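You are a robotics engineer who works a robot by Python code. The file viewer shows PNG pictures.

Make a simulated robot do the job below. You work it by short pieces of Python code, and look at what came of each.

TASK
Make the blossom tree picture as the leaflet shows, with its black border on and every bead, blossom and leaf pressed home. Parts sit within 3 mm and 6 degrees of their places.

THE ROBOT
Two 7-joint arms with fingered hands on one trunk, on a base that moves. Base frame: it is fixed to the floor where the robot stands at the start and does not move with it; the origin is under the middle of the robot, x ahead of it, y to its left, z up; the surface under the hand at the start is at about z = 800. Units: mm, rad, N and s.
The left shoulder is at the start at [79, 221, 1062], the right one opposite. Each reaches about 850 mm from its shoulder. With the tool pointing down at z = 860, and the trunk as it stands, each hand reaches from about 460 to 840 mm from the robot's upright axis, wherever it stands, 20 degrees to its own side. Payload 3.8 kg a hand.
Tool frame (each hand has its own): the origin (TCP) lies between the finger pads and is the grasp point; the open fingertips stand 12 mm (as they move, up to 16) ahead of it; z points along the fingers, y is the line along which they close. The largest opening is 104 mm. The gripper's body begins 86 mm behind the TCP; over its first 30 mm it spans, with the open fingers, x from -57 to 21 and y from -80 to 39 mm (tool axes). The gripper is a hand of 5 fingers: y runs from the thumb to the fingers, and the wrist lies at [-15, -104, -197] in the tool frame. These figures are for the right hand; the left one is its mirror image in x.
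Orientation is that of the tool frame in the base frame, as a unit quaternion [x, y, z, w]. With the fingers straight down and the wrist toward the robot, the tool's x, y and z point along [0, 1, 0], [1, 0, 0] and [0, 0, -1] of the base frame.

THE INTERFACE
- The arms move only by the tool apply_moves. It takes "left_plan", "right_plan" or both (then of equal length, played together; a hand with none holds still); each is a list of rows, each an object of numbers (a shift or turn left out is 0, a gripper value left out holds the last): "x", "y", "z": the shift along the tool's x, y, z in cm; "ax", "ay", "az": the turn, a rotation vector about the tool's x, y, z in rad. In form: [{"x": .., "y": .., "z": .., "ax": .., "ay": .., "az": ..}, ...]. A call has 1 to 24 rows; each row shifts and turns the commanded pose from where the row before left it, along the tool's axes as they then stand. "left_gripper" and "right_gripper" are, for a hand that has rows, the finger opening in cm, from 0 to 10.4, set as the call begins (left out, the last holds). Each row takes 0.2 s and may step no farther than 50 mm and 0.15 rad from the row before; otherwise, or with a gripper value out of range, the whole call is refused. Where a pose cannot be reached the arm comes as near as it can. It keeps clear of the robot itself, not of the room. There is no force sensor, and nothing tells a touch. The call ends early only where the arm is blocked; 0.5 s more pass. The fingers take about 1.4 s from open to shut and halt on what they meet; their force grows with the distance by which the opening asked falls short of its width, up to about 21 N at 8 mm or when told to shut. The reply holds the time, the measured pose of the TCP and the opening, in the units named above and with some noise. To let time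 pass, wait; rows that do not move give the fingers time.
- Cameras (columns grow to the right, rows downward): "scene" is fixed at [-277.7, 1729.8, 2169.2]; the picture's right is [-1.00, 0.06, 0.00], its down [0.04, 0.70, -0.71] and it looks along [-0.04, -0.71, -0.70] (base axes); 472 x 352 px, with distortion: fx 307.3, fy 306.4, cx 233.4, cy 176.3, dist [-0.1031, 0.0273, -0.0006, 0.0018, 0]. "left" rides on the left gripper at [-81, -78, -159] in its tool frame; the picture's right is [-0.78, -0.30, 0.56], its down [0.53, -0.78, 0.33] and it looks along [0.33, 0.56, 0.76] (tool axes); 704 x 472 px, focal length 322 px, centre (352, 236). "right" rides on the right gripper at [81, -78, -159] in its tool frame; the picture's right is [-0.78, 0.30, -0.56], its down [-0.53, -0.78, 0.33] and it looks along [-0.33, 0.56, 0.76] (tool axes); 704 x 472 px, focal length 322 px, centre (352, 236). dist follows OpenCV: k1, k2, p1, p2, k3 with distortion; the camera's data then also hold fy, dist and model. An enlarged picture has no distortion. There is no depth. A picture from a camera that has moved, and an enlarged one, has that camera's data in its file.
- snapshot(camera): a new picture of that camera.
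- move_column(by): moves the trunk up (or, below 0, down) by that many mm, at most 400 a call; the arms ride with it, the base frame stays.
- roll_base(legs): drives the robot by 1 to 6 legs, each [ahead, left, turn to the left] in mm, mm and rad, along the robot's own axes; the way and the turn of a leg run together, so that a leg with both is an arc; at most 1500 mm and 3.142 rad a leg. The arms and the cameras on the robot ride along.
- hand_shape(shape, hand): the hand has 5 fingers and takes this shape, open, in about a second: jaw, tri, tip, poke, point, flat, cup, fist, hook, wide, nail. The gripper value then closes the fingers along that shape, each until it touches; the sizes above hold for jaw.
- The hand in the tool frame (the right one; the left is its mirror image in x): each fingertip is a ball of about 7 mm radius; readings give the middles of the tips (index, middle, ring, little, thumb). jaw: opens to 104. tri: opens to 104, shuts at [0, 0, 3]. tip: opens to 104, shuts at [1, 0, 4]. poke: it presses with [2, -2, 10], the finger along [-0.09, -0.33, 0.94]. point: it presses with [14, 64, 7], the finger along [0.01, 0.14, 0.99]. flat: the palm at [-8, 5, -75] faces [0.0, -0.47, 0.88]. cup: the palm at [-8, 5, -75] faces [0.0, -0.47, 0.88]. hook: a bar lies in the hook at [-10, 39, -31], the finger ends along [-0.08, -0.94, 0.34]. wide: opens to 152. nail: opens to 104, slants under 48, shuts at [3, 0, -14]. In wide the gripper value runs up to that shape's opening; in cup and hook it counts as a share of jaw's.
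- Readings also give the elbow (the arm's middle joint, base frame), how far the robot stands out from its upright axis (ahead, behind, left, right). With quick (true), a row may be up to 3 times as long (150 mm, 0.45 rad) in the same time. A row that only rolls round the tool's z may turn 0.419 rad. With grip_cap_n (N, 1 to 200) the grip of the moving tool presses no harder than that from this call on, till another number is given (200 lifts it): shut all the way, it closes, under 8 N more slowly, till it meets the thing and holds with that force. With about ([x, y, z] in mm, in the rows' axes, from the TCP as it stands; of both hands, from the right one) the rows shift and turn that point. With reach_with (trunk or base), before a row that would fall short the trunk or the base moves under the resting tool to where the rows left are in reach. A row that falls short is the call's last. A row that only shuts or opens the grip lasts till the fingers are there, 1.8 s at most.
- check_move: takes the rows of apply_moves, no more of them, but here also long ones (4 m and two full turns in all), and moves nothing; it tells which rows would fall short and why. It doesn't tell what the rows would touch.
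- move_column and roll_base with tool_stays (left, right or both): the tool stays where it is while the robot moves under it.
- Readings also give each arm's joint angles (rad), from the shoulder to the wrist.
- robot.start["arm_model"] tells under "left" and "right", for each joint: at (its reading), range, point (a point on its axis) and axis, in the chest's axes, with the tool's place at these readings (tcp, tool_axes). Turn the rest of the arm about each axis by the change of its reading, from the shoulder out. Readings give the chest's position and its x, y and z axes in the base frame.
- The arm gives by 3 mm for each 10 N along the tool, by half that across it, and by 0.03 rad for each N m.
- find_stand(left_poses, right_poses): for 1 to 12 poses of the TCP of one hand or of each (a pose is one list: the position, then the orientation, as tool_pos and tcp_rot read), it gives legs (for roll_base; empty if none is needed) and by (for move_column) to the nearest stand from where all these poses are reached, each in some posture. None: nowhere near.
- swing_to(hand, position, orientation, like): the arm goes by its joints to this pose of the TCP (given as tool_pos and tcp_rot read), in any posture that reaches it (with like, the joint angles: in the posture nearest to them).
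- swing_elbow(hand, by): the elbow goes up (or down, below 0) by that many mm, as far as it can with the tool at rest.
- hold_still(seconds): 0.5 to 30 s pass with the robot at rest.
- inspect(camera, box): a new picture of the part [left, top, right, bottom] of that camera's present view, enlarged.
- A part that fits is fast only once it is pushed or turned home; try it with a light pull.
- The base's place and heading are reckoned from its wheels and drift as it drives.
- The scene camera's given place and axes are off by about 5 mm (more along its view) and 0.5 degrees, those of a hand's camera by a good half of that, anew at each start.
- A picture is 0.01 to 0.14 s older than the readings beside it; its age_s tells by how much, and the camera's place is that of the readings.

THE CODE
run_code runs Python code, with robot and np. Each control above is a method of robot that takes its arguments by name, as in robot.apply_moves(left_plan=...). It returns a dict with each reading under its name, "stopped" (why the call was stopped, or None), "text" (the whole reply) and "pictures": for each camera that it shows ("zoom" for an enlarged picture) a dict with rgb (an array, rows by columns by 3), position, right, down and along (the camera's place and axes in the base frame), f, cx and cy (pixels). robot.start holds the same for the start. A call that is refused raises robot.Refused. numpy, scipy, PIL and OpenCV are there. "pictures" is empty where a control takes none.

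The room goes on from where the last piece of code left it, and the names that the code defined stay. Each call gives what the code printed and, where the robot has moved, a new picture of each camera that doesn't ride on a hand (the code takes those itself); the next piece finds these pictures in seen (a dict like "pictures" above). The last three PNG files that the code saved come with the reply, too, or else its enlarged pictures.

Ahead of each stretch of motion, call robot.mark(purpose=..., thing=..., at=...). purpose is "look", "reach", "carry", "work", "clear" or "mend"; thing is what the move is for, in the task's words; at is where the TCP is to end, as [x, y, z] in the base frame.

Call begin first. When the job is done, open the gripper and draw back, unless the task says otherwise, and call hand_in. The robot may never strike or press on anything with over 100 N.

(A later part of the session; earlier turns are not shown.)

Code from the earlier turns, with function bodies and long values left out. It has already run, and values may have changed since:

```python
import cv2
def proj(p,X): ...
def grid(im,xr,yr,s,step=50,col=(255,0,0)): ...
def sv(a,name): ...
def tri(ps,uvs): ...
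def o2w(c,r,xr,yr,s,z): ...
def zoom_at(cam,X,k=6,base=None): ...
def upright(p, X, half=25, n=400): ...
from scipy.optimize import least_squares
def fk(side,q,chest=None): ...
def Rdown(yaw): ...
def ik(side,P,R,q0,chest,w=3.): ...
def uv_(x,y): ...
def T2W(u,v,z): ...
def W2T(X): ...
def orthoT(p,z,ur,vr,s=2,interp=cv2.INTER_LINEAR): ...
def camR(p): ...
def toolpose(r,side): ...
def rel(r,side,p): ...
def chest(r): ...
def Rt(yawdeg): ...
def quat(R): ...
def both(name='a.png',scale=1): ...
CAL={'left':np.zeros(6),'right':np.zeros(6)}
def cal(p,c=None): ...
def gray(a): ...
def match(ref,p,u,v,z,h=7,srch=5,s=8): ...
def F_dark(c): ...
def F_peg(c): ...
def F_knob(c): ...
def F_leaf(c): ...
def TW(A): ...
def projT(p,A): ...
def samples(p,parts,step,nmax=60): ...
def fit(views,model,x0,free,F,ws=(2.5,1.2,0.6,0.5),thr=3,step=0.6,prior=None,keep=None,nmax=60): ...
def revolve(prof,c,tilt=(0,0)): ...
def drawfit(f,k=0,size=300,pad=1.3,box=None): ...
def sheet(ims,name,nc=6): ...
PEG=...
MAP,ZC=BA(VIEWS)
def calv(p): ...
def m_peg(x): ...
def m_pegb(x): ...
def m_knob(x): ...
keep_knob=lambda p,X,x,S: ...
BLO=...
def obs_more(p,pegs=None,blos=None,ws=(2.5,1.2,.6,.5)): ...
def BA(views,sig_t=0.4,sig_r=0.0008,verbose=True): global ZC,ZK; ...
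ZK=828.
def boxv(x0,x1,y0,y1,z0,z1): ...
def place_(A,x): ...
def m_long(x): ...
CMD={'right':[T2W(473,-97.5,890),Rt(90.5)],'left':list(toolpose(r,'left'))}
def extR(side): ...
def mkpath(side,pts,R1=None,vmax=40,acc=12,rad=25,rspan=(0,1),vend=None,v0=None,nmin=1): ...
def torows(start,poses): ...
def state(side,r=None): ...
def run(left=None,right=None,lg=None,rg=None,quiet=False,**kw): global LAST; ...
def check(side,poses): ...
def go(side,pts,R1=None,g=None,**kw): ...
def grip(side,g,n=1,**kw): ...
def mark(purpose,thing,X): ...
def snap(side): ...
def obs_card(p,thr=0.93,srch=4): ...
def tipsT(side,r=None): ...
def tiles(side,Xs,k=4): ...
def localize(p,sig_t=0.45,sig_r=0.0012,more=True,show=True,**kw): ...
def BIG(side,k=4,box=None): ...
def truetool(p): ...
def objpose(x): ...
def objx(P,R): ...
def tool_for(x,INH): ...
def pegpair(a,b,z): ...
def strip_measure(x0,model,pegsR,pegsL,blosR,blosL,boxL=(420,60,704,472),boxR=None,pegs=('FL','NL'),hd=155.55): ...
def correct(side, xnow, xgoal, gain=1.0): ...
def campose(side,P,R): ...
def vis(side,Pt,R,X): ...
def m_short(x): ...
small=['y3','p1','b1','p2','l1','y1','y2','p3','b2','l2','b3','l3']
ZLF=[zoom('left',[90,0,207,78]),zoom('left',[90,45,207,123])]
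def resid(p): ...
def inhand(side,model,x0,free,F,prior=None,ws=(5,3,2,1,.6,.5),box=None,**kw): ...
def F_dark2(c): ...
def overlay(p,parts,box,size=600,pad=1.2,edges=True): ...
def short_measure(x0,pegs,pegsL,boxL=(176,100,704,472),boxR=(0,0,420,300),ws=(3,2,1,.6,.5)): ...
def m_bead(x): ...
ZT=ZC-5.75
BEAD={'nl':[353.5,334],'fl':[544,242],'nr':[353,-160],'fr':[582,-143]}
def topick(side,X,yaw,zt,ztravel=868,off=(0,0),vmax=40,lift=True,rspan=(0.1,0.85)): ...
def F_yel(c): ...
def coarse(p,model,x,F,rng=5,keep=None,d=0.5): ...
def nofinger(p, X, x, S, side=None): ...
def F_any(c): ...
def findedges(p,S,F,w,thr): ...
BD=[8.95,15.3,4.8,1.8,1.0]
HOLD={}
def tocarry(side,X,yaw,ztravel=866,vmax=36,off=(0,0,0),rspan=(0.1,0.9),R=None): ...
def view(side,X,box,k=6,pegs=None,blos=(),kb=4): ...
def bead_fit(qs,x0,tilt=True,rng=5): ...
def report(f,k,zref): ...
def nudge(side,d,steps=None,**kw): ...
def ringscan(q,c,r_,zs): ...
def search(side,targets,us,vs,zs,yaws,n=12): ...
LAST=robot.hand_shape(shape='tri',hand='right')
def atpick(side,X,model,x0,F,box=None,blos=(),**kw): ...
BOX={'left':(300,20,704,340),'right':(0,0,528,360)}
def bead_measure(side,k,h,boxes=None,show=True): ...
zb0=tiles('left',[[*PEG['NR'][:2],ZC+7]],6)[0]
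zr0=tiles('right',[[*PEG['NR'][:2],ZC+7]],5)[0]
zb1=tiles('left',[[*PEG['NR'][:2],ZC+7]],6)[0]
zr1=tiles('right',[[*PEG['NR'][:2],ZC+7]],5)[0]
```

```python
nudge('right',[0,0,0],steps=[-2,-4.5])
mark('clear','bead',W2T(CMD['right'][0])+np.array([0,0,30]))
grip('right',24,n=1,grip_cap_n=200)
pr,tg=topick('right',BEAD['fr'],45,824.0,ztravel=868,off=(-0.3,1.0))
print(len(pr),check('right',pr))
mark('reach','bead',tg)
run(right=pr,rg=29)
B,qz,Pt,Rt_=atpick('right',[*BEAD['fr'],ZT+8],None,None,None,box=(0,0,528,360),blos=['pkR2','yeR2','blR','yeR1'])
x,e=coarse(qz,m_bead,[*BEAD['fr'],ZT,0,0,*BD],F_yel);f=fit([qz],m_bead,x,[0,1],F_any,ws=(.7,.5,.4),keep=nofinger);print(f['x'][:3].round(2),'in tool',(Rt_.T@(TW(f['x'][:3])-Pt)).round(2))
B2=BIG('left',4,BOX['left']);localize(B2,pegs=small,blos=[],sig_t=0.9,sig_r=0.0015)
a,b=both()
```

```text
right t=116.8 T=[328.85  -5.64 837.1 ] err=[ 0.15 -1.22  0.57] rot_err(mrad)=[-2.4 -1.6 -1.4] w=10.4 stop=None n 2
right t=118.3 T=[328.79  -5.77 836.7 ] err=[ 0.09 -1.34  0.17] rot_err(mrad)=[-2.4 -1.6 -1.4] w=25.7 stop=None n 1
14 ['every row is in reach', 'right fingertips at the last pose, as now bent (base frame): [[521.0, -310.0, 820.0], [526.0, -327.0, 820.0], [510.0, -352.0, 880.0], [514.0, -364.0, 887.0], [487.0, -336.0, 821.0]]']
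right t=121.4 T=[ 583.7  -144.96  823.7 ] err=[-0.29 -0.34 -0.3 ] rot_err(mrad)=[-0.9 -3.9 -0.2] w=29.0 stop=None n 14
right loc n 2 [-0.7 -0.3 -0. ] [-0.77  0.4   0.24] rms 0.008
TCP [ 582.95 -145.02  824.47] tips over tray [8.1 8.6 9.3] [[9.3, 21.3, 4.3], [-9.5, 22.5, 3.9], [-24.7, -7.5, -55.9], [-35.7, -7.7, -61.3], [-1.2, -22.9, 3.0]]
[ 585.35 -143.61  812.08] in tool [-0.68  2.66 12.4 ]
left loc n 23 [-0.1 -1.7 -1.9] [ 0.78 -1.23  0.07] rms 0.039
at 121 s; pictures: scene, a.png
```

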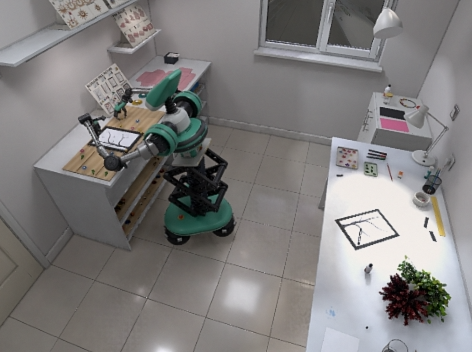

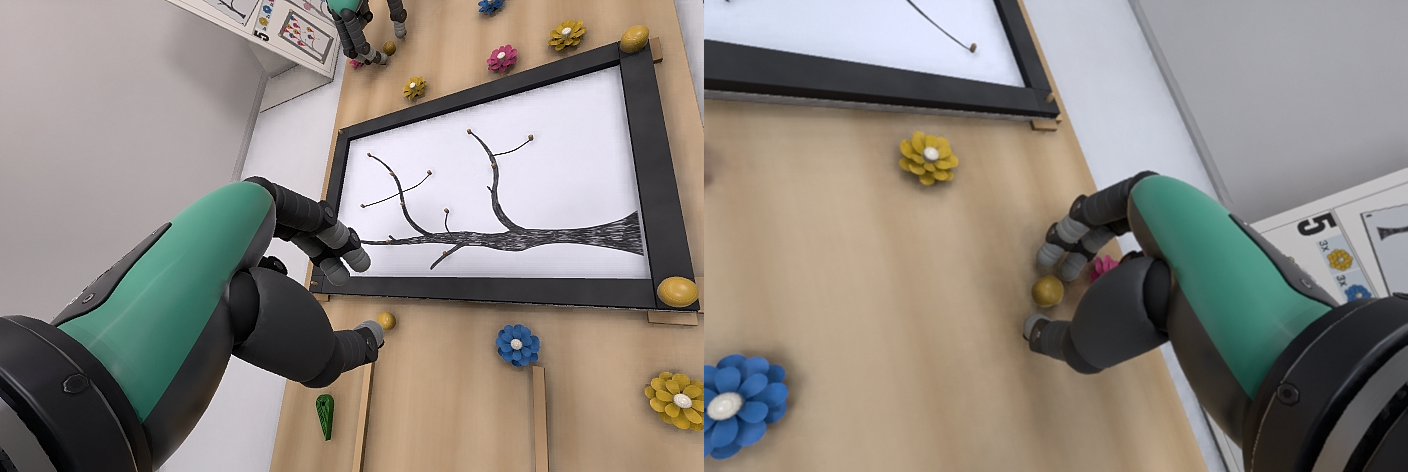

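```python
Pc,Rc=CMD['right']
run(right=[(Pc+Rc@np.array([-0.3,1.3,0.2]),Rc)]*4,rg=2,grip_cap_n=9)
HOLD['right']=np.array([-0.4,-0.1,12.1])
pl,tg=tocarry('right',[*PEG['FR'][:2],ZC+18.3],42,off=(0.7,0.4,0))
print(len(pl),check('right',pl))
mark('carry','bead',tg)
run(right=pl);print(LAST['right_fingertips'])
f,d=bead_measure('right','FR',11.3)
```

```text
right t=122.7 T=[ 584.35 -144.1   823.8 ] err=[-0.77 -0.19  0.  ] rot_err(mrad)=[-0.9 -3.9 -0.2] w=9.6 stop=None n 4
11 ['every row is in reach', 'right fingertips at the last pose, as now bent (base frame): [[609.0, -202.0, 844.0], [619.0, -216.0, 844.0], [607.0, -240.0, 904.0], [610.0, -250.0, 910.0], [589.0, -221.0, 844.0]]']
right t=125.2 T=[638.86  -4.77 849.1 ] err=[-1.57  1.19  0.87] rot_err(mrad)=[ 3.9 -1.   2.8] w=10.2 stop=None n 11
[[7.3, 10.5, 4.1], [-9.0, 12.3, 4.3], [-25.5, -3.1, -66.0], [-36.8, -6.6, -69.7], [-1.1, -13.1, 2.5]]
right loc n 9 [0.5 0.5 0.5] [-0.49 -0.15 -0.74] rms 0.051
left loc n 23 [-0.2 -1.5 -1.8] [ 0.76 -1.24  0.16] rms 0.039
FR part-peg [-0.2   0.93] bottom over seat 13.15 tilt [0. 0.] rms 0.095 [28, 40]
in tool [-0.99  1.   11.6 ] TCP [638.32  -5.77 849.59]
at 125 s; pictures: scene, z1.png
```

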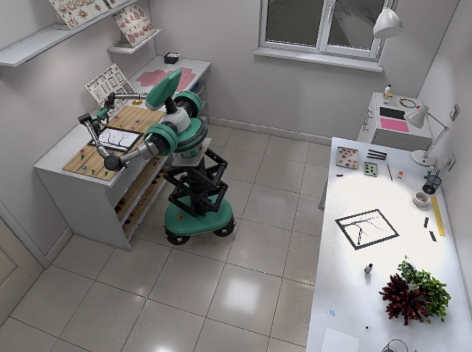

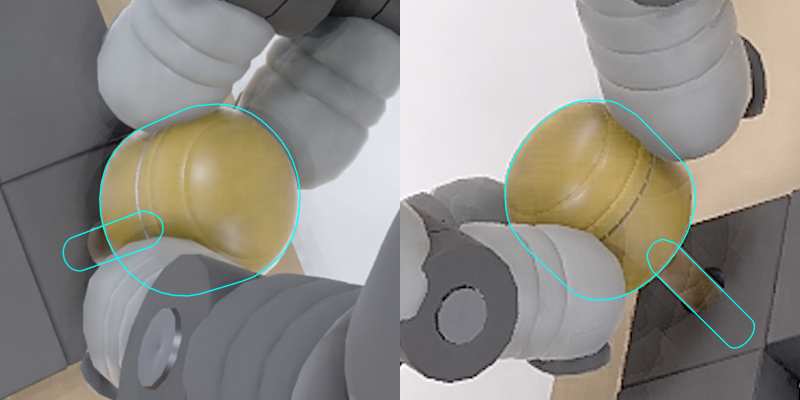

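```python
nudge('right',[0.1,-0.7,0],steps=[-1.5,-3.0])
f,d=bead_measure('right','FR',10.0)
```

```text
right t=125.8 T=[641.26  -7.43 845.3 ] err=[ 0.72 -0.77  0.07] rot_err(mrad)=[ 3.9 -1.   2.8] w=10.2 stop=None n 2
right loc n 9 [ 0.1  0.2 -0.7] [-0.79  0.93 -1.87] rms 0.04
left loc n 23 [-0.1 -1.4 -1.9] [ 0.69 -1.23  0.07] rms 0.043
FR part-peg [ 1.07 -0.82] bottom over seat 9.33 tilt [0. 0.] rms 0.068 [33, 45]
in tool [-1.38  1.26 12.42] TCP [639.13  -7.42 846.58]
at 126 s; pictures: scene, z1.png
```

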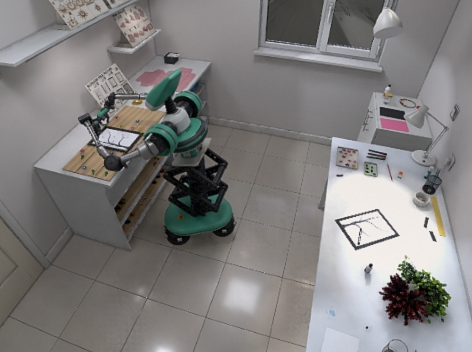

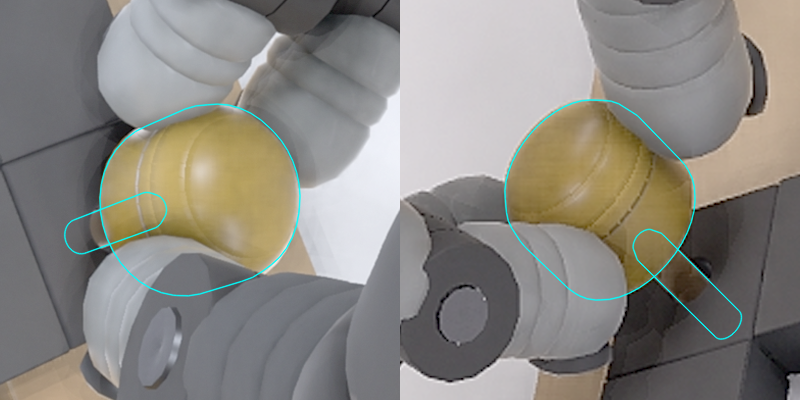

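```python
nudge('right',[-0.6,0.55,0],steps=[0,-1.2,-2.6,-4.2])
f,d=bead_measure('right','FR',5.5)
```

```text
right t=127.0 T=[639.1   -6.38 841.6 ] err=[-0.84 -0.27  0.57] rot_err(mrad)=[ 3.9 -1.   2.8] w=10.2 stop=None n 4
right loc n 9 [0.4 0.4 0.6] [ 0.16 -0.17 -0.62] rms 0.04
left loc n 23 [-0.4 -1.3 -1.8] [ 0.73 -1.37  0.13] rms 0.04
FR part-peg [0.35 0.1 ] bottom over seat 4.56 tilt [0. 0.] rms 0.063 [40, 45]
in tool [-1.66  1.25 12.84] TCP [638.21  -6.28 842.23]
at 127 s; pictures: scene, z1.png
```

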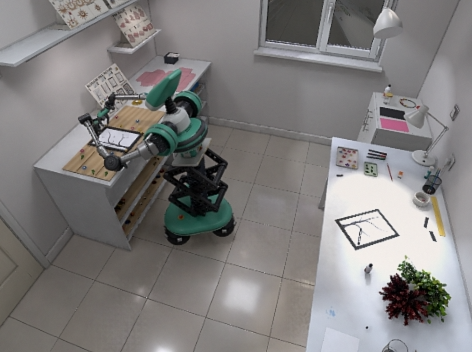

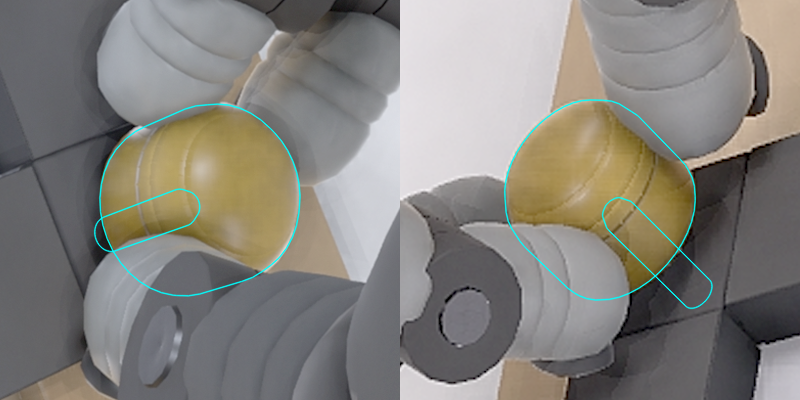

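```python
mark('work','bead',W2T(CMD['right'][0])+np.array([0,0,-4]))
nudge('right',[0,0,0],steps=[-2,-4.5,-6.8])
f,d=bead_measure('right','FR',1.7);print(LAST['right_fingertips'])
def fingers2d(c,yaw,R0=16,op=4):
    y=np.array([np.cos(np.radians(yaw)),np.sin(np.radians(yaw))]);x=np.array([-y[1],y[0]]);c=np.array(c[:2])
    yf=np.sqrt((R0+5.5)**2-81)+op
    return [(c+y*yf+x*9,7.2),(c+y*yf-x*9,7.2),(c+y*(yf+6)+x*9,5),(c+y*(yf+6)-x*9,5),(c-y*(R0+7+op),8.5),(c-y*(R0+7+op+6),6)]
def clearance(k,yaw,placed):
    m=99
    for i,(pt,r_) in enumerate(fingers2d(PEG[k],yaw)):
        for j in small:
            if j!=k: m=min(m,np.linalg.norm(pt-PEG[j][:2])-r_-(16.3 if j in placed else 2))
        if i in(0,1,4): m=min(m,630.4-pt[0]-r_,198.8-pt[1]-r_,pt[1]-4.2-r_)
    return m
import itertools
BK=['p1','b1','p2','y1','y2','p3','b2','b3','y3']
for k in BK:
    print(k,' '.join(f"{yw}:{clearance(k,yw,BK):.0f}/{clearance(k,yw,[]):.0f}" for yw in range(-105,106,15)))
```

```text
right t=128.0 T=[641.    -6.68 836.1 ] err=[ 1.06 -0.56  1.87] rot_err(mrad)=[ 5.3 -3.4  2.8] w=10.0 stop=None n 3
right loc n 9 [ 0.8 -0.6 -0.2] [-1.22 -0.22 -0.62] rms 0.038
left loc n 23 [ 0.1 -1.4 -1.5] [ 0.78 -1.2  -0.09] rms 0.043
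FR part-peg [ 0.69 -0.15] bottom over seat 0.75 tilt [0. 0.] rms 0.073 [43, 36]
in tool [-1.99  1.25 12.56] TCP [638.3   -6.29 838.13]
[[7.3, 10.5, 4.1], [-7.2, 12.9, 3.9], [-25.5, -3.1, -66.0], [-36.8, -6.6, -69.7], [-1.1, -13.1, 2.5]]
p1 -105:-6/8 -90:-9/5 -75:-6/4 -60:-1/-1 -45:-4/-4 -30:-6/-6 -15:-6/-6 0:-5/-5 15:-6/-6 30:-6/-6 45:-4/-4 60:-9/-1 75:-13/2 90:-8/7 105:-1/11
b1 -105:-3/6 -90:-6/5 -75:-4/6 -60:2/9 -45:6/13 -30:3/17 -15:4/18 0:3/17 15:3/17 30:7/14 45:1/11 60:-7/8 75:-9/5 90:-5/9 105:2/9
p2 -105:-10/-10 -90:-11/-11 -75:-10/-10 -60:-7/-7 -45:-3/-3 -30:3/3 -15:9/9 0:8/8 15:3/3 30:-2/-2 45:-6/-6 60:-8/-8 75:-8/-8 90:-6/-6 105:-8/-8
y1 -105:-13/2 -90:-8/7 -75:-1/14 -60:6/11 -45:8/8 -30:6/6 -15:1/6 0:0/7 15:4/6 30:-2/6 45:-7/7 60:-9/5 75:-6/8 90:-9/5 105:-6/8
y2 -105:-9/5 -90:-5/9 -75:-4/10 -60:-4/11 -45:-5/9 -30:-1/14 -15:4/12 0:4/15 15:3/17 30:1/10 45:-5/5 60:-6/6 75:-3/11 90:-6/8 105:-7/7
p3 -105:6/20 -90:-1/13 -75:-7/7 -60:-8/7 -45:-2/12 -30:-1/13 -15:0/8 0:6/9 15:2/15 30:0/15 45:3/17 60:0/15 75:0/15 90:-5/10 105:-4/10
b2 -105:-0/-0 -90:1/1 -75:-0/-0 -60:-1/-0 -45:-4/2 -30:-2/5 -15:5/5 0:7/7 15:5/5 30:5/5 45:4/4 60:-0/-0 75:-3/-3 90:-4/-4 105:-3/-3
b3 -105:8/9 -90:3/15 -75:2/16 -60:4/18 -45:2/16 -30:4/19 -15:10/21 0:14/14 15:7/7 30:0/0 45:2/2 60:9/9 75:14/16 90:7/21 105:1/15
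y3 -105:1/1 -90:3/3 -75:1/1 -60:-1/1 -45:2/3 -30:7/7 -15:11/11 0:17/17 15:18/18 30:11/11 45:6/6 60:1/1 75:-1/-1 90:-2/-2 105:-1/-1
at 128 s; pictures: scene, z1.png
```

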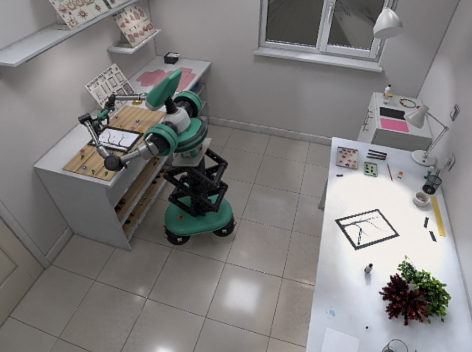

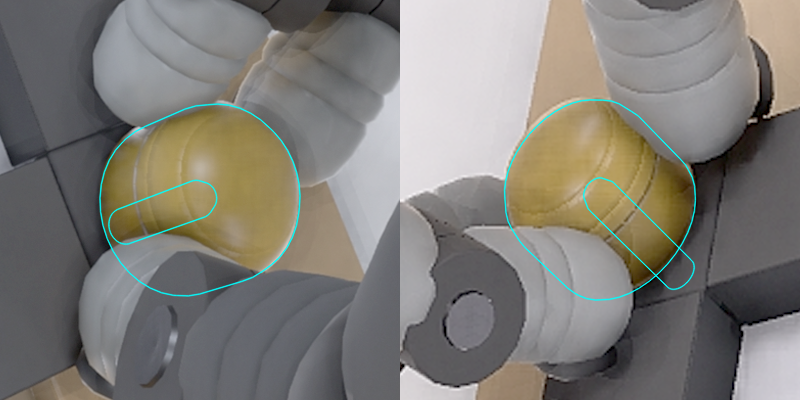

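```python
nudge('right',[0,0,-1.6])
im=ZLF[0]['rgb']
src=np.float32([[347,255],[373,141],[822,274],[820,388]])/1.5   # FL, FR, NR, NL beads
s=3.2;toI=lambda u,v:[(235-v)*s,(665-u)*s]
dst=np.float32([toI(*PEG[k][:2]) for k in('FL','FR','NR','NL')])
Hh=cv2.getPerspectiveTransform(src-0.17,dst)
o=cv2.warpPerspective(im,Hh,(int(265*s),int(362*s)),flags=cv2.INTER_CUBIC);o=(255*(o/255.)**0.8).astype(np.uint8)
for k in small: cv2.drawMarker(o,tuple(int(a) for a in toI(*PEG[k][:2])),(0,255,255),cv2.MARKER_CROSS,9,1)
sv(o,'z1.png')
```

```text
right t=128.5 T=[640.61  -6.49 835.8 ] err=[ 0.68 -0.38  3.17] rot_err(mrad)=[ 4.8 -5.4  2.8] w=10.8 stop=None n 1
at 129 s; pictures: scene, z1.png
```

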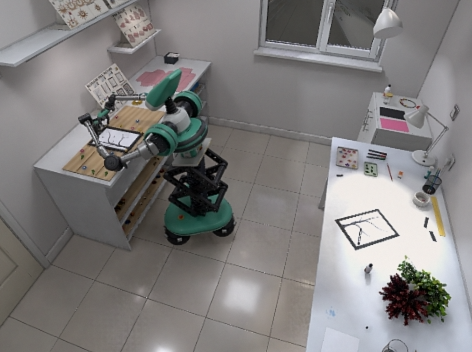

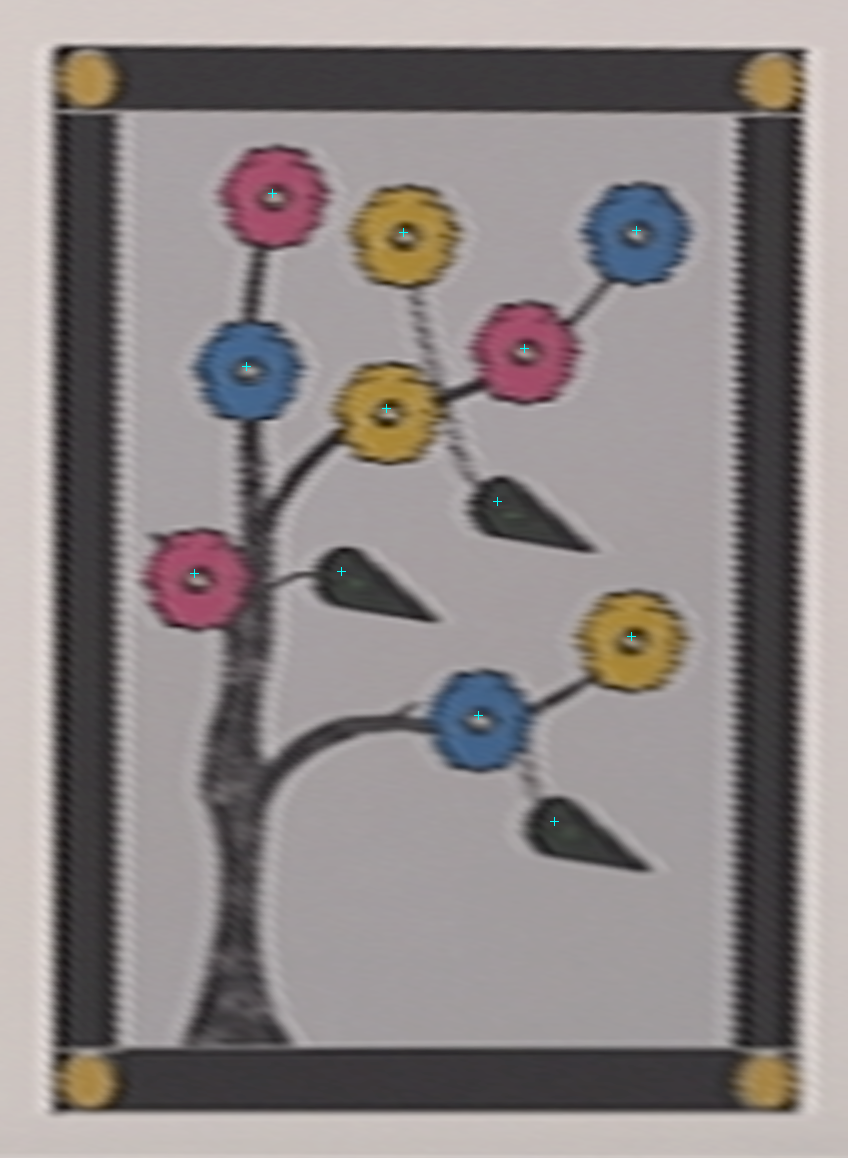

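```python
mark('clear','bead',W2T(CMD['right'][0])+np.array([0,0,30]))
nudge('right',[0,0,3.5],rg=24,grip_cap_n=200)
c=W2T(CMD['right'][0])
pr=mkpath('right',[[c[0],c[1],885],[440,-110,960]],Rt(55),vmax=32,acc=8,v0=7,rad=30,rspan=(0.15,1))
pl,tg=topick('left',BEAD['fl'],-3,824.0,ztravel=880,off=(0.3,0.8),lift=False,vmax=26,rspan=(0,0.7))
print(len(pl),len(pr),check('left',pl),check('right',pr))
for k in ['FL','p1','y1','b1','b3']: print(k,vis('right',[440,-110,960],Rt(55),[*PEG[k][:2],835]))
mark('reach','bead',tg)
run(left=pl,right=pr,lg=28,rg=46)
B,qz,Pt,Rt_=atpick('left',[*BEAD['fl'],ZT+8],None,None,None,box=(176,0,704,400),blos=['pkL'])
x,e=coarse(qz,m_bead,[*BEAD['fl'],ZT,0,0,*BD],F_yel);f=fit([qz],m_bead,x,[0,1],F_any,ws=(.7,.5,.4),keep=nofinger);print(f['x'][:3].round(2),'in tool',(Rt_.T@(TW(f['x'][:3])-Pt)).round(2))
a,b=both()
```

```text
right t=129.3 T=[640.9   -6.39 835.8 ] err=[ 0.97 -0.28 -0.33] rot_err(mrad)=[ 3.9 -1.   1.7] w=16.2 stop=None n 1
13 13 ['every row is in reach', 'left fingertips at the last pose, as now bent (base frame): [[610.0, 37.0, 820.0], [617.0, 54.0, 820.0], [596.0, 79.0, 880.0], [599.0, 90.0, 886.0], [572.0, 62.0, 821.0]]'] ['every row is in reach', 'right fingertips at the last pose, as now bent (base frame): [[389.0, -229.0, 957.0], [400.0, -244.0, 957.0], [391.0, -270.0, 1023.0], [395.0, -280.0, 1027.0], [363.0, -260.0, 957.0]]']
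FL (np.float64(87.86553697057224), np.float64(538.725052047386))
p1 (70.33469884268776, np.float64(482.73079907881186))
y1 (49.83301020113368, np.float64(453.2428984852812))
b1 (99.8998159645155, np.float64(459.1181919917175))
b3 (127.59690752316382, np.float64(371.8265844135467))
left t=132.8 T=[543.94 243.24 825.3 ] err=[0.12 0.12 1.3 ] rot_err(mrad)=[-2.8 -0.4  2.5] w=25.8 stop=None n 13
right t=132.8 T=[ 440.38 -109.92  960.2 ] err=[0.38 0.08 0.2 ] rot_err(mrad)=[ 1.4 -4.2 -2.7] w=46.9 stop=None n 13
left loc n 13 [0.6 1.4 0.4] [ 0.31  1.14 -0.24] rms 0.088
TCP [542.79 243.46 823.7 ] tips over tray [7.7 8.1 9.4] [[-9.2, 20.5, 4.0], [8.5, 20.7, 3.6], [24.6, -7.2, -56.9], [36.1, -7.3, -61.3], [-0.1, -21.4, 2.2]]
[544.43 243.28 812.08] in tool [-0.08  1.62 11.62]
at 133 s; pictures: scene, a.png
```

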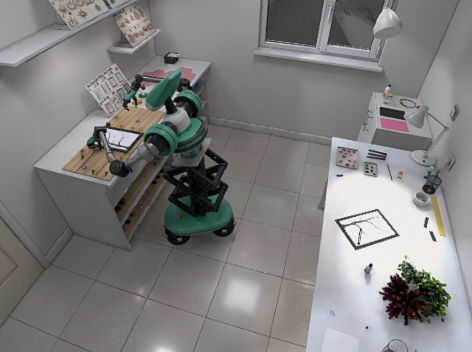

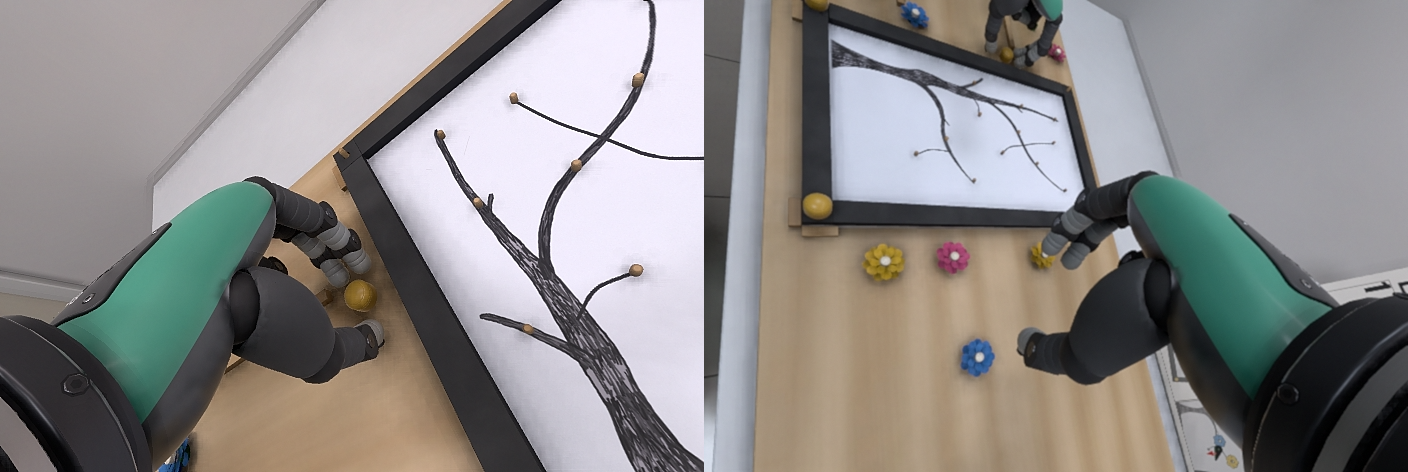

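```python
Pc,Rc=CMD['left']
run(left=[(Pc+Rc@np.array([0,0.8,0]),Rc)]*4,lg=2,grip_cap_n=9)
HOLD['left']=np.array([-0.1,-0.1,11.9])
pl,tg=tocarry('left',[*PEG['FL'][:2],ZC+18.3],-33,off=(0.6,0,0))
print(len(pl),check('left',pl))
mark('carry','bead',tg)
run(left=pl);print(LAST['left_fingertips'])
BOX={'left':(230,0,704,472),'right':(0,0,420,240)}
f,d=bead_measure('left','FL',11.3)
```

```text
left t=134.6 T=[544.13 243.94 822.8 ] err=[-0.5   0.86 -1.2 ] rot_err(mrad)=[-2.8 -0.4  2.5] w=8.8 stop=None n 4
9 ['every row is in reach', 'left fingertips at the last pose, as now bent (base frame): [[675.0, -26.0, 844.0], [689.0, -16.0, 844.0], [689.0, 9.0, 910.0], [698.0, 17.0, 916.0], [666.0, -1.0, 845.0]]']
left t=136.7 T=[641.06 208.46 847.6 ] err=[-0.54  0.26 -0.43] rot_err(mrad)=[ 4.  -1.9  4.9] w=10.0 stop=None n 9
[[-9.8, 11.9, 4.4], [8.8, 13.7, 3.1], [25.2, -4.4, -65.0], [36.5, -6.1, -70.8], [-0.5, -13.8, 2.9]]
left loc n 8 [-0.7  1.1 -0.3] [ 1.66 -0.8  -1.14] rms 0.037
right loc n 24 [-1.1 -0.3  0.2] [-0.25  0.09 -0.91] rms 0.058
FL part-peg [0.2  0.18] bottom over seat 12.22 tilt [0. 0.] rms 0.135 [47, 44]
in tool [ 1.24  0.81 11.39] TCP [639.7  207.72 848.44]
at 137 s; pictures: scene, z1.png
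```

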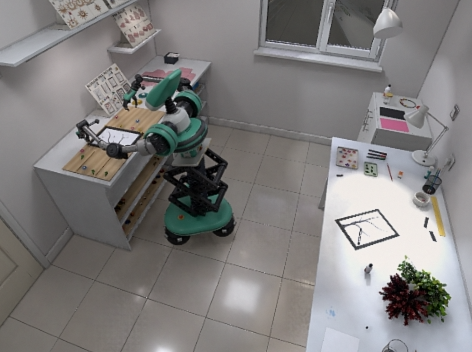

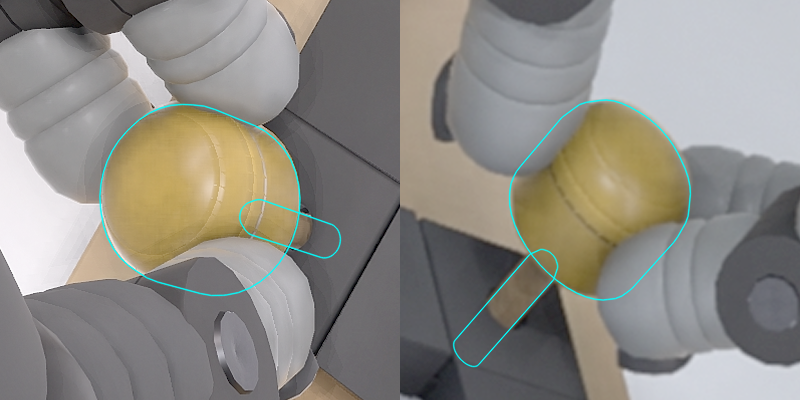

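```python
nudge('left',[-0.1,-0.1,0],steps=[-1.8,-3.4,-5,-7])
f,d=bead_measure('left','FL',5.2)
if np.linalg.norm(d[:2])<0.9 and d[2]<7:
    mark('work','bead',W2T(CMD['left'][0])+np.array([0,0,-4]))
    dz=-(d[2]-1.7)-4.6
    nudge('left',[0,0,0],steps=[dz*0.35,dz*0.7,dz])
    f,d=bead_measure('left','FL',1.7);print(LAST['left_fingertips'])
```

```text
left t=137.8 T=[641.12 208.28 841.1 ] err=[-0.38  0.17  0.07] rot_err(mrad)=[1.6 1.2 7.5] w=10.0 stop=None n 4
left loc n 8 [0.8 1.  0.7] [ 0.45 -0.03 -1.45] rms 0.038
right loc n 24 [-1.  -0.3  0.3] [-0.28  0.18 -1.05] rms 0.056
FL part-peg [0.55 0.42] bottom over seat 4.76 tilt [0. 0.] rms 0.091 [48, 46]
in tool [ 1.03  0.93 11.33] TCP [640.08 208.19 840.92]
left t=138.6 T=[640.76 209.63 837.7 ] err=[-0.74  1.53  4.32] rot_err(mrad)=[ 0.9 -4.4  7.5] w=10.1 stop=None n 3
left loc n 8 [0.1 1.3 0.2] [ 1.21 -0.65 -0.8 ] rms 0.049
right loc n 24 [-1.1 -1.9 -0.1] [0.62 0.6  0.28] rms 0.051
FL part-peg [0.41 0.38] bottom over seat 1.17 tilt [0. 0.] rms 0.105 [45, 42]
in tool [ 0.99  0.99 11.19] TCP [639.84 208.23 837.18]
[[-9.8, 11.9, 4.4], [8.8, 13.7, 3.1], [25.2, -4.4, -65.0], [36.5, -6.1, -70.8], [-0.5, -13.8, 2.9]]
at 139 s; pictures: scene, z1.png
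```

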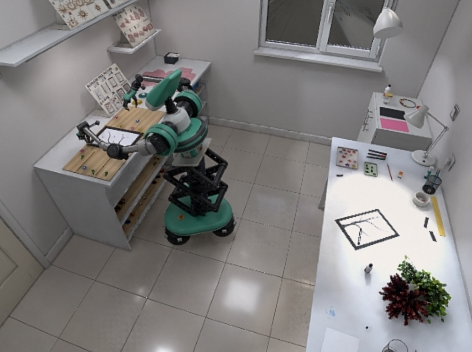

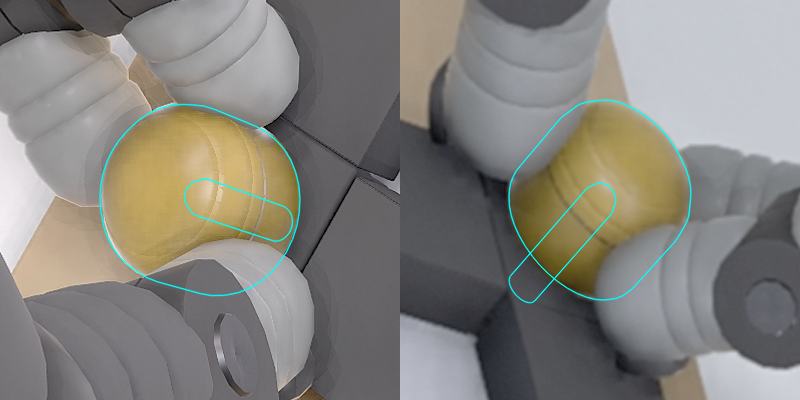

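```python
def cardlift(side,k):
    # how far the card rose at peg k, seen from the resting camera, against an earlier view
    B=BIG(side,4,BOX[side]);localize(B,pegs=small,blos=[],sig_t=3,sig_r=0.01);return B
B0_=cardlift('right','FL')
nudge('left',[0,0,0],steps=[3.5,6.2])
f,d=bead_measure('left','FL',2.2);print(LAST['left_fingertips'])
```

```text
right loc n 24 [-1.2 -2.4 -0.1] [0.82 0.61 0.28] rms 0.048
left t=139.5 T=[642.12 209.68 837.9 ] err=[ 0.62  1.57 -1.68] rot_err(mrad)=[ 2.8 -0.3  7.5] w=10.1 stop=None n 2
left loc n 8 [-0.9  0.2 -0.1] [ 0.22  0.21 -1.47] rms 0.039
right loc n 24 [-0.6 -0.7 -0.9] [-0.89  0.13 -0.65] rms 0.053
FL part-peg [0.06 0.46] bottom over seat 2.13 tilt [0. 0.] rms 0.099 [47, 42]
in tool [ 0.74  0.88 11.12] TCP [639.78 208.46 838.08]
[[-9.8, 11.9, 4.4], [8.8, 13.7, 3.1], [25.2, -4.4, -65.0], [36.5, -6.1, -70.8], [-0.5, -13.8, 2.9]]
at 139 s; pictures: scene, z1.png
```

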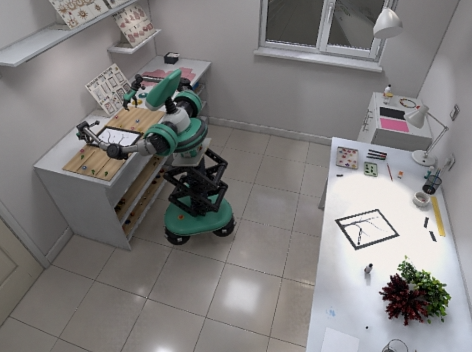

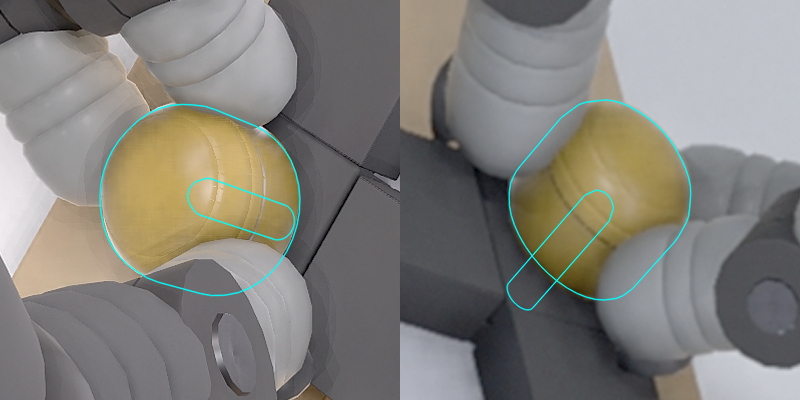

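```python
nudge('left',[0,0,2.0])
f,d=bead_measure('left','FL',2.5);print(LAST['left_fingertips'])
```

```text
left t=140.2 T=[641.03 207.93 841.2 ] err=[-0.47 -0.18 -0.38] rot_err(mrad)=[ 2.8 -0.3  7.5] w=10.1 stop=None n 1
left loc n 3 [-0.2  0.8 -0.5] [ 1.37 -0.34 -2.61] rms 0.018
right loc n 24 [-0.5 -0.3 -1.1] [-0.94  0.22 -0.94] rms 0.049
FL part-peg [0.17 0.1 ] bottom over seat 5.01 tilt [0. 0.] rms 0.068 [45, 46]
in tool [ 1.    1.06 11.29] TCP [639.58 207.96 841.13]
[[-9.8, 11.9, 4.4], [8.8, 13.7, 3.1], [25.2, -4.4, -65.0], [36.5, -6.1, -70.8], [-0.5, -13.8, 2.9]]
at 140 s; pictures: scene, z1.png
```

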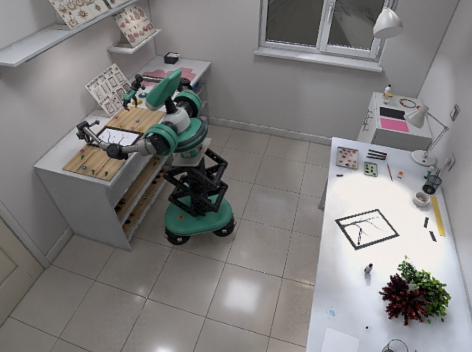

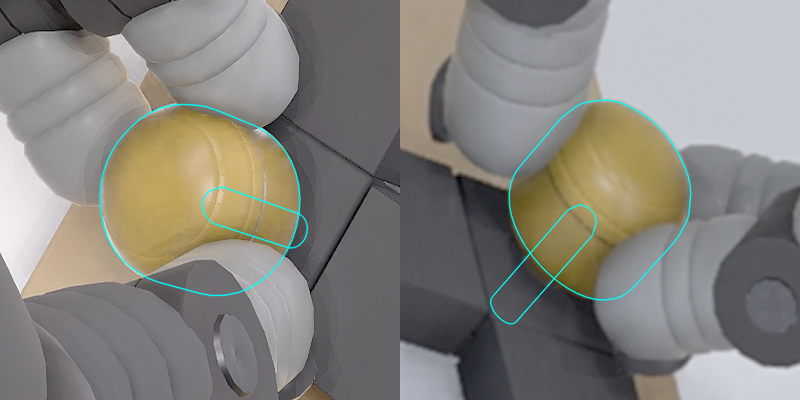

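```python
def toppress(side,thing,X,ztop,clear_z,gopen,depth=6.5,R=None,off=(0,0)):
    # let go, rise over the part, shut the fingers and press on its top
    Pc,Rc=CMD[side];c=W2T(Pc);Rc2=Rc if R is None else R
    mark('clear',thing,[c[0],c[1],clear_z])
    zs=[c[2]+0.3,c[2]+1.5]+list(np.linspace(c[2]+1.5,clear_z,4)[1:])
    run(**{side:[(TW([c[0],c[1],z_]),Rc) for z_ in zs],side[0]+'g':gopen},grip_cap_n=200)
    t=np.array([X[0]+off[0],X[1]+off[1]]);zc=ztop+8.1
    mark('work',thing,[t[0],t[1],zc])
    nw=1 if gopen<30 else 3
    zs=[clear_z]*nw+[clear_z-1,zc+1.5,zc-1.5,zc-depth*0.65,zc-depth]
    run(**{side:[(TW([t[0],t[1],z_]),Rc2) for z_ in zs],side[0]+'g':0})
    print(LAST[side+'_fingertips'])
mark('mend','bead',W2T(CMD['left'][0])+np.array([0,0,-4]))
nudge('left',[0,0,0],steps=[-2,-4])
toppress('left','bead',PEG['FL'],ZC+7+1.7+15.3,856,24,off=(0.8,0.2))
f,d=bead_measure('left','FL',1.7)
```

```text
left t=141.1 T=[641.15 208.81 836.2 ] err=[-0.35  0.71 -1.38] rot_err(mrad)=[ 2.8 -0.3  7.5] w=10.1 stop=None n 2
left t=143.3 T=[642.35 208.38 855.5 ] err=[ 0.85  0.28 -0.5 ] rot_err(mrad)=[ 2.8 -0.3  7.5] w=24.9 stop=None n 5
left t=145.8 T=[640.51 209.76 848.6 ] err=[-1.15  1.38  5.17] rot_err(mrad)=[ 3.7 -4.7  7.5] w=0.0 stop=None n 6
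[[-9.1, 3.0, 4.2], [10.1, -1.9, 0.6], [25.4, -5.5, -64.3], [36.0, -5.6, -69.6], [-0.3, -1.1, 0.7]]
left loc n 8 [0.1 1.  0.4] [ 0.93  0.28 -1.82] rms 0.036
right loc n 24 [-1.2  1.2  0.9] [ 0.53  0.9  -0.06] rms 0.057
FL part-peg [-0.02 -0.05] bottom over seat 2.01 tilt [0. 0.] rms 0.075 [22, 39]
in tool [ 1.09  1.68 22.73] TCP [638.7  208.08 849.56]
at 146 s; pictures: scene, z1.png
```

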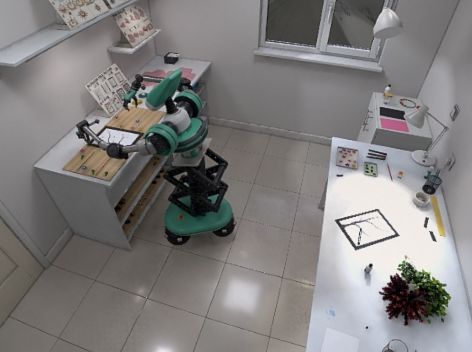

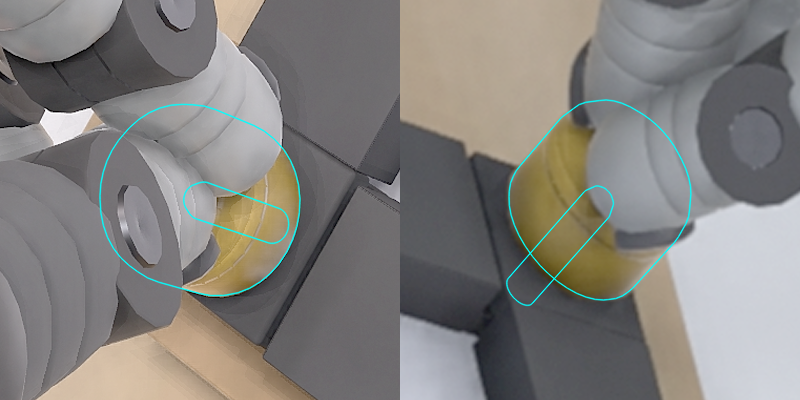

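```python
def check_bead(k,sides=('left','right'),boxes=None):
    qs=[]
    for s in sides:
        B,q=view(s,[*PEG[k][:2],ZC+16],(boxes or BOX)[s]);qs.append(q)
    x=[*PEG[k][:2],ZC+8.9,0,0,*BD]
    f=fit(qs,m_bead,x,[0,1,2],F_any,ws=(1.0,.6,.5,.4),keep=nofinger,prior={2:1.})
    report(f,k,ZC+7);return f
f=check_bead('FR',boxes={'left':(230,0,704,472),'right':(0,0,440,260)})
sheet([drawfit(f,i,400,2) for i in range(2)],'z1.png')
```

```text
left loc n 8 [0.1 0.9 0.4] [ 0.94  0.28 -1.83] rms 0.034
right loc n 24 [-1.6  0.4  0.8] [ 0.86  0.73 -0.06] rms 0.057
FR part-peg [ 1.17 -2.25] bottom over seat -0.24 tilt [0. 0.] rms 0.072 [58, 0]
at 146 s; pictures: z1.png
```

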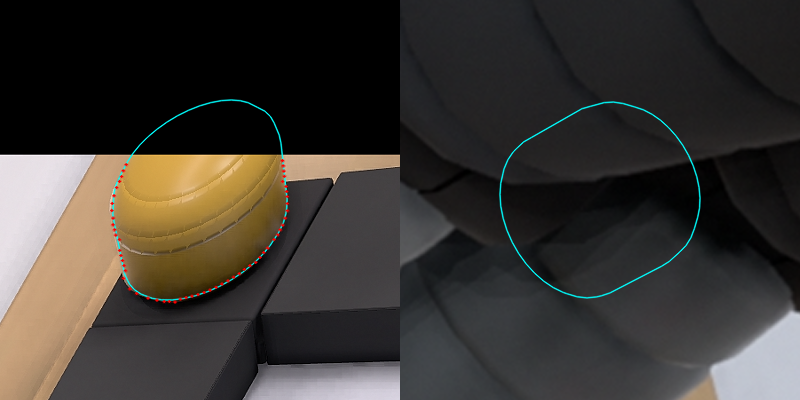

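```python
zc=ZC+7+1.9+15.3+8.1
t=[PEG['FR'][0]+1.0,PEG['FR'][1]+0.3]
pr=mkpath('right',[[t[0],t[1],880],[t[0],t[1],zc+3]],Rt(35),vmax=32,acc=8,rad=26,vend=5,rspan=(0,0.8))
pr+=[(TW([t[0],t[1],z_]),Rt(35)) for z_ in (zc-1,zc-4,zc-6.5)]
pl,tg=topick('left',BLO['pkL'],-33,824.0,ztravel=868,off=(0.5,1.8),vmax=14)
pl=mkpath('left',[[641,208.4,868],[tg[0],tg[1],868],tg],Rt(-33),vmax=12,acc=5,v0=7,vend=3,rad=20)
print(len(pl),len(pr),check('left',pl),check('right',pr))
mark('work','bead',[t[0],t[1],zc])
run(left=pl,right=pr,lg=46,rg=0)
print(LAST['right_fingertips'])
B,qz,Pt,Rt_=atpick('left',[*BLO['pkL'][:2],ZT+8],None,None,None,box=(176,0,704,472),blos=[])
def knob_fit(qs,x0,free=(0,1),rng=5,prior=None):
    x,e=coarse(qs[0],m_knob,[*x0[:3],4],F_knob,rng,keep=keep_knob)
    return fit(qs,m_knob,x,free,F_knob,ws=(1.5,1,.6,.5),keep=keep_knob,thr=5,step=0.3,prior=prior)
f=knob_fit([qz],[*BLO['pkL'][:2],ZK]);print(f['x'][:3].round(2),'in tool',(Rt_.T@(TW(f['x'][:3])-Pt)).round(2),ZK-ZT)
a,b=both();sv(qz['rgb'],'z1.png')
```

```text
13 15 ['every row is in reach', 'left fingertips at the last pose, as now bent (base frame): [[696.0, 56.0, 820.0], [709.0, 72.0, 823.0], [717.0, 84.0, 888.0], [726.0, 91.0, 893.0], [701.0, 64.0, 823.0]]'] ['every row is in reach', 'right fingertips at the last pose, as now bent (base frame): [[630.0, -198.0, 840.0], [635.0, -215.0, 840.0], [604.0, -241.0, 899.0], [605.0, -252.0, 905.0], [574.0, -223.0, 841.0]]']
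left t=150.1 T=[644.67 287.97 823.8 ] err=[ 1.72  0.51 -0.2 ] rot_err(mrad)=[-0.  -0.   7.5] w=44.3 stop=None n 15
right t=150.1 T=[641.31  -6.67 850.5 ] err=[ 0.39 -0.25  6.87] rot_err(mrad)=[ 1.9 -6.9  0.1] w=0.3 stop=None n 15
[[9.1, 5.1, 2.8], [-7.2, 1.4, 2.8], [-24.7, -4.5, -64.4], [-37.6, -6.0, -71.1], [1.6, 0.1, 1.8]]
left loc n 1 [0.2 1.  0.1] [ 1.68 -0.16 -1.75] rms 0.007
TCP [641.38 287.74 824.6 ] tips over tray [9.  8.9 9.7] [[-8.6, 29.8, 3.5], [8.1, 31.1, 3.5], [25.3, -7.5, -55.1], [36.3, -8.6, -62.3], [0.0, -31.0, 2.9]]
[644.81 286.77 826.65] in tool [ 1.05  3.4  -2.06] 14.570599985574745
at 150 s; pictures: scene, a.png, z1.png
```

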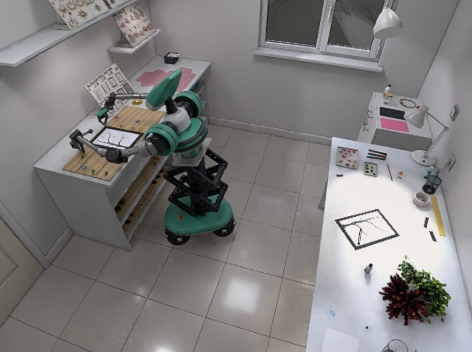

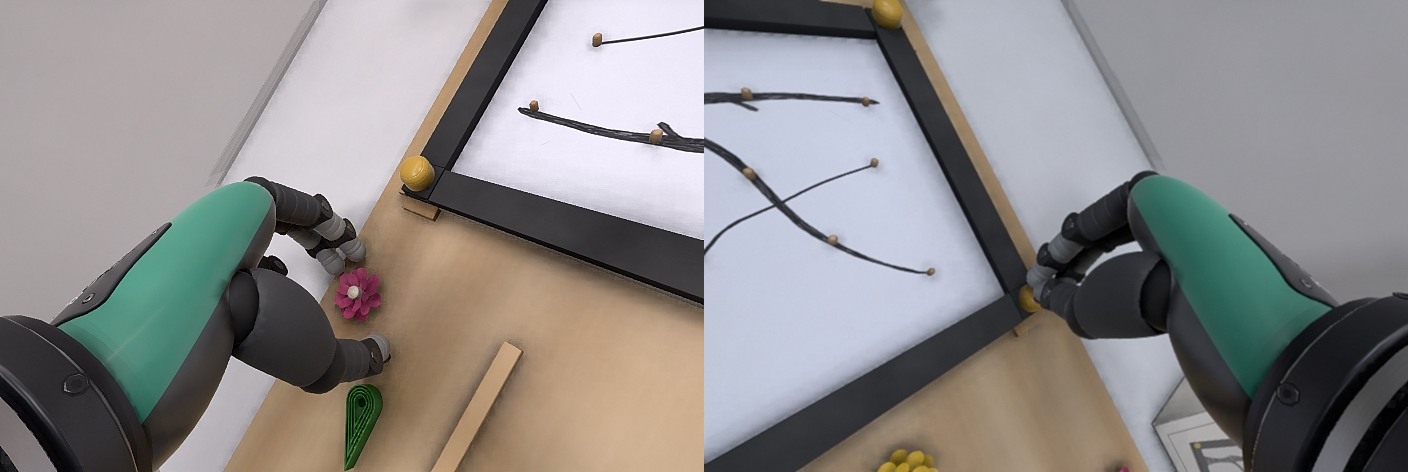

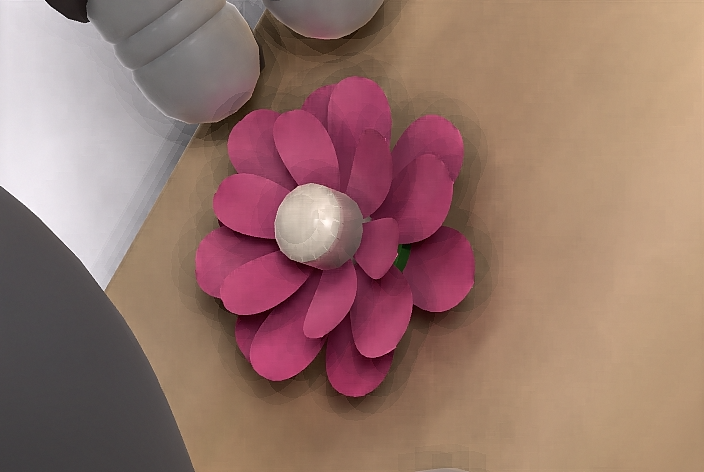

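```python
def localize(p,sig_t=0.9,sig_r=0.0015,show=True,pegs=None,blos=(),**kw):
    p['dv']=np.zeros(6)
    for it in range(2):
        p['obs']=obs_card(p,srch=5 if it==0 else 2)
        obs_more(p,pegs=pegs,blos=list(blos),ws=(4,2.5,1.2,.6,.5) if it==0 else (1,.6,.5))
        ks=[k for k in p['obs'] if k in MAP]
        if not ks: print('no marks');return calv(p)
        W=TW(np.array([MAP[k] for k in ks]));uv=np.array([p['obs'][k] for k in ks])
        def res(d):
            q=cal(p,CAL[p['side']]+d)
            return np.r_[((proj(q,W)-uv)*(((W-q['position'])@q['along'])/q['f'])[:,None]).ravel()/0.08,d/np.array([sig_r]*3+[sig_t]*3)]
        s=least_squares(res,np.zeros(6),loss='soft_l1',f_scale=2,x_scale='jac');p['dv']=s.x
    if show: print(p['side'],'loc n',len(ks),(s.x[:3]*1e3).round(1),s.x[3:].round(2),'rms',(0.08*np.sqrt((s.fun[:-6]**2).mean())).round(3))
    return calv(p)
def obs_more(p,pegs=None,blos=None,ws=(2.5,1.2,.6,.5)):
    q=calv(p);H,W=p['rgb'].shape[:2]
    def inview(X):
        if (TW(X)-q['position'])@q['along']<50: return False
        a=projT(q,X);return 8<a[0]<W-8 and 8<a[1]<H-8
    for k in (PEG if pegs is None else pegs):
        g=PEG[k]
        if not inview([g[0],g[1],ZC]): continue
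        x,e=coarse(q,m_pegb,[g[0],g[1],ZC,g[3],1.85],F_peg,rng=ws[0])
        f=fit([q],m_pegb,x,[0,1],F_peg,ws=(.7,.5),thr=2)
        if f and f['inl']>0.6 and f['rms']<0.15: p['obs']['g'+k]=projT(q,f['x'][:3])
    for k in (BLO if blos is None else blos):
        g=BLO[k]
        if not inview(g): continue
        x,e=coarse(q,m_knob,[*g[:3],4],F_knob,rng=ws[0],keep=keep_knob)
        f=fit([q],m_knob,x,[0,1],F_knob,ws=(.8,.5),keep=keep_knob,thr=5)
        if f and f['inl']>0.35 and f['rms']<0.12: p['obs']['k'+k]=projT(q,f['x'][:3])
localize(B,pegs=small)
c=W2T(CMD['right'][0])
pr=mkpath('right',[[c[0],c[1],885],[440,-110,960]],Rt(55),vmax=32,acc=8,v0=7,rad=30,rspan=(0.15,1))
Pc,Rc=CMD['left'];pl=[(Pc+Rc@np.array([0.7,2.0,0.6]),Rc)]
mark('reach','pink blossom',W2T(pl[0][0]))
run(left=pl,right=pr,lg=10,rg=46,grip_cap_n=5)
B,qz,Pt,Rt_=atpick('left',[*BLO['pkL'][:2],ZT+8],None,None,None,box=(176,0,704,472),blos=[])
f=knob_fit([qz],[*BLO['pkL'][:2],ZK]);print(f['x'][:3].round(2),'in tool',(Rt_.T@(TW(f['x'][:3])-Pt)).round(2))
sv(cv2.resize(qz['rgb'],None,fx=1.5,fy=1.5,interpolation=cv2.INTER_CUBIC),'z1.png')
```

```text
left loc n 4 [ 0.   0.8 -0.4] [ 1.87 -0.21 -1.63] rms 0.031
left t=153.3 T=[645.83 288.58 823.  ] err=[ 0.82  1.62 -0.4 ] rot_err(mrad)=[0.3 2.8 7.5] w=22.7 stop=None n 13
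right t=153.3 T=[ 439.65 -109.64  962.4 ] err=[-0.35  0.36  2.4 ] rot_err(mrad)=[-4.   0.6 -1.8] w=45.8 stop=None n 13
left loc n 4 [-1.4  0.2 -0.4] [ 1.51  0.21 -0.76] rms 0.104
TCP [643.99 287.17 823.55] tips over tray [6.7 7.9 8. ] [[-9.6, 18.7, 4.7], [8.2, 19.1, 3.5], [25.3, -6.1, -63.7], [36.8, -6.2, -69.5], [-0.1, -19.3, 3.5]]
[644.44 287.83 826.65] in tool [ 0.79  0.02 -3.11]
at 153 s; pictures: scene, z1.png
```

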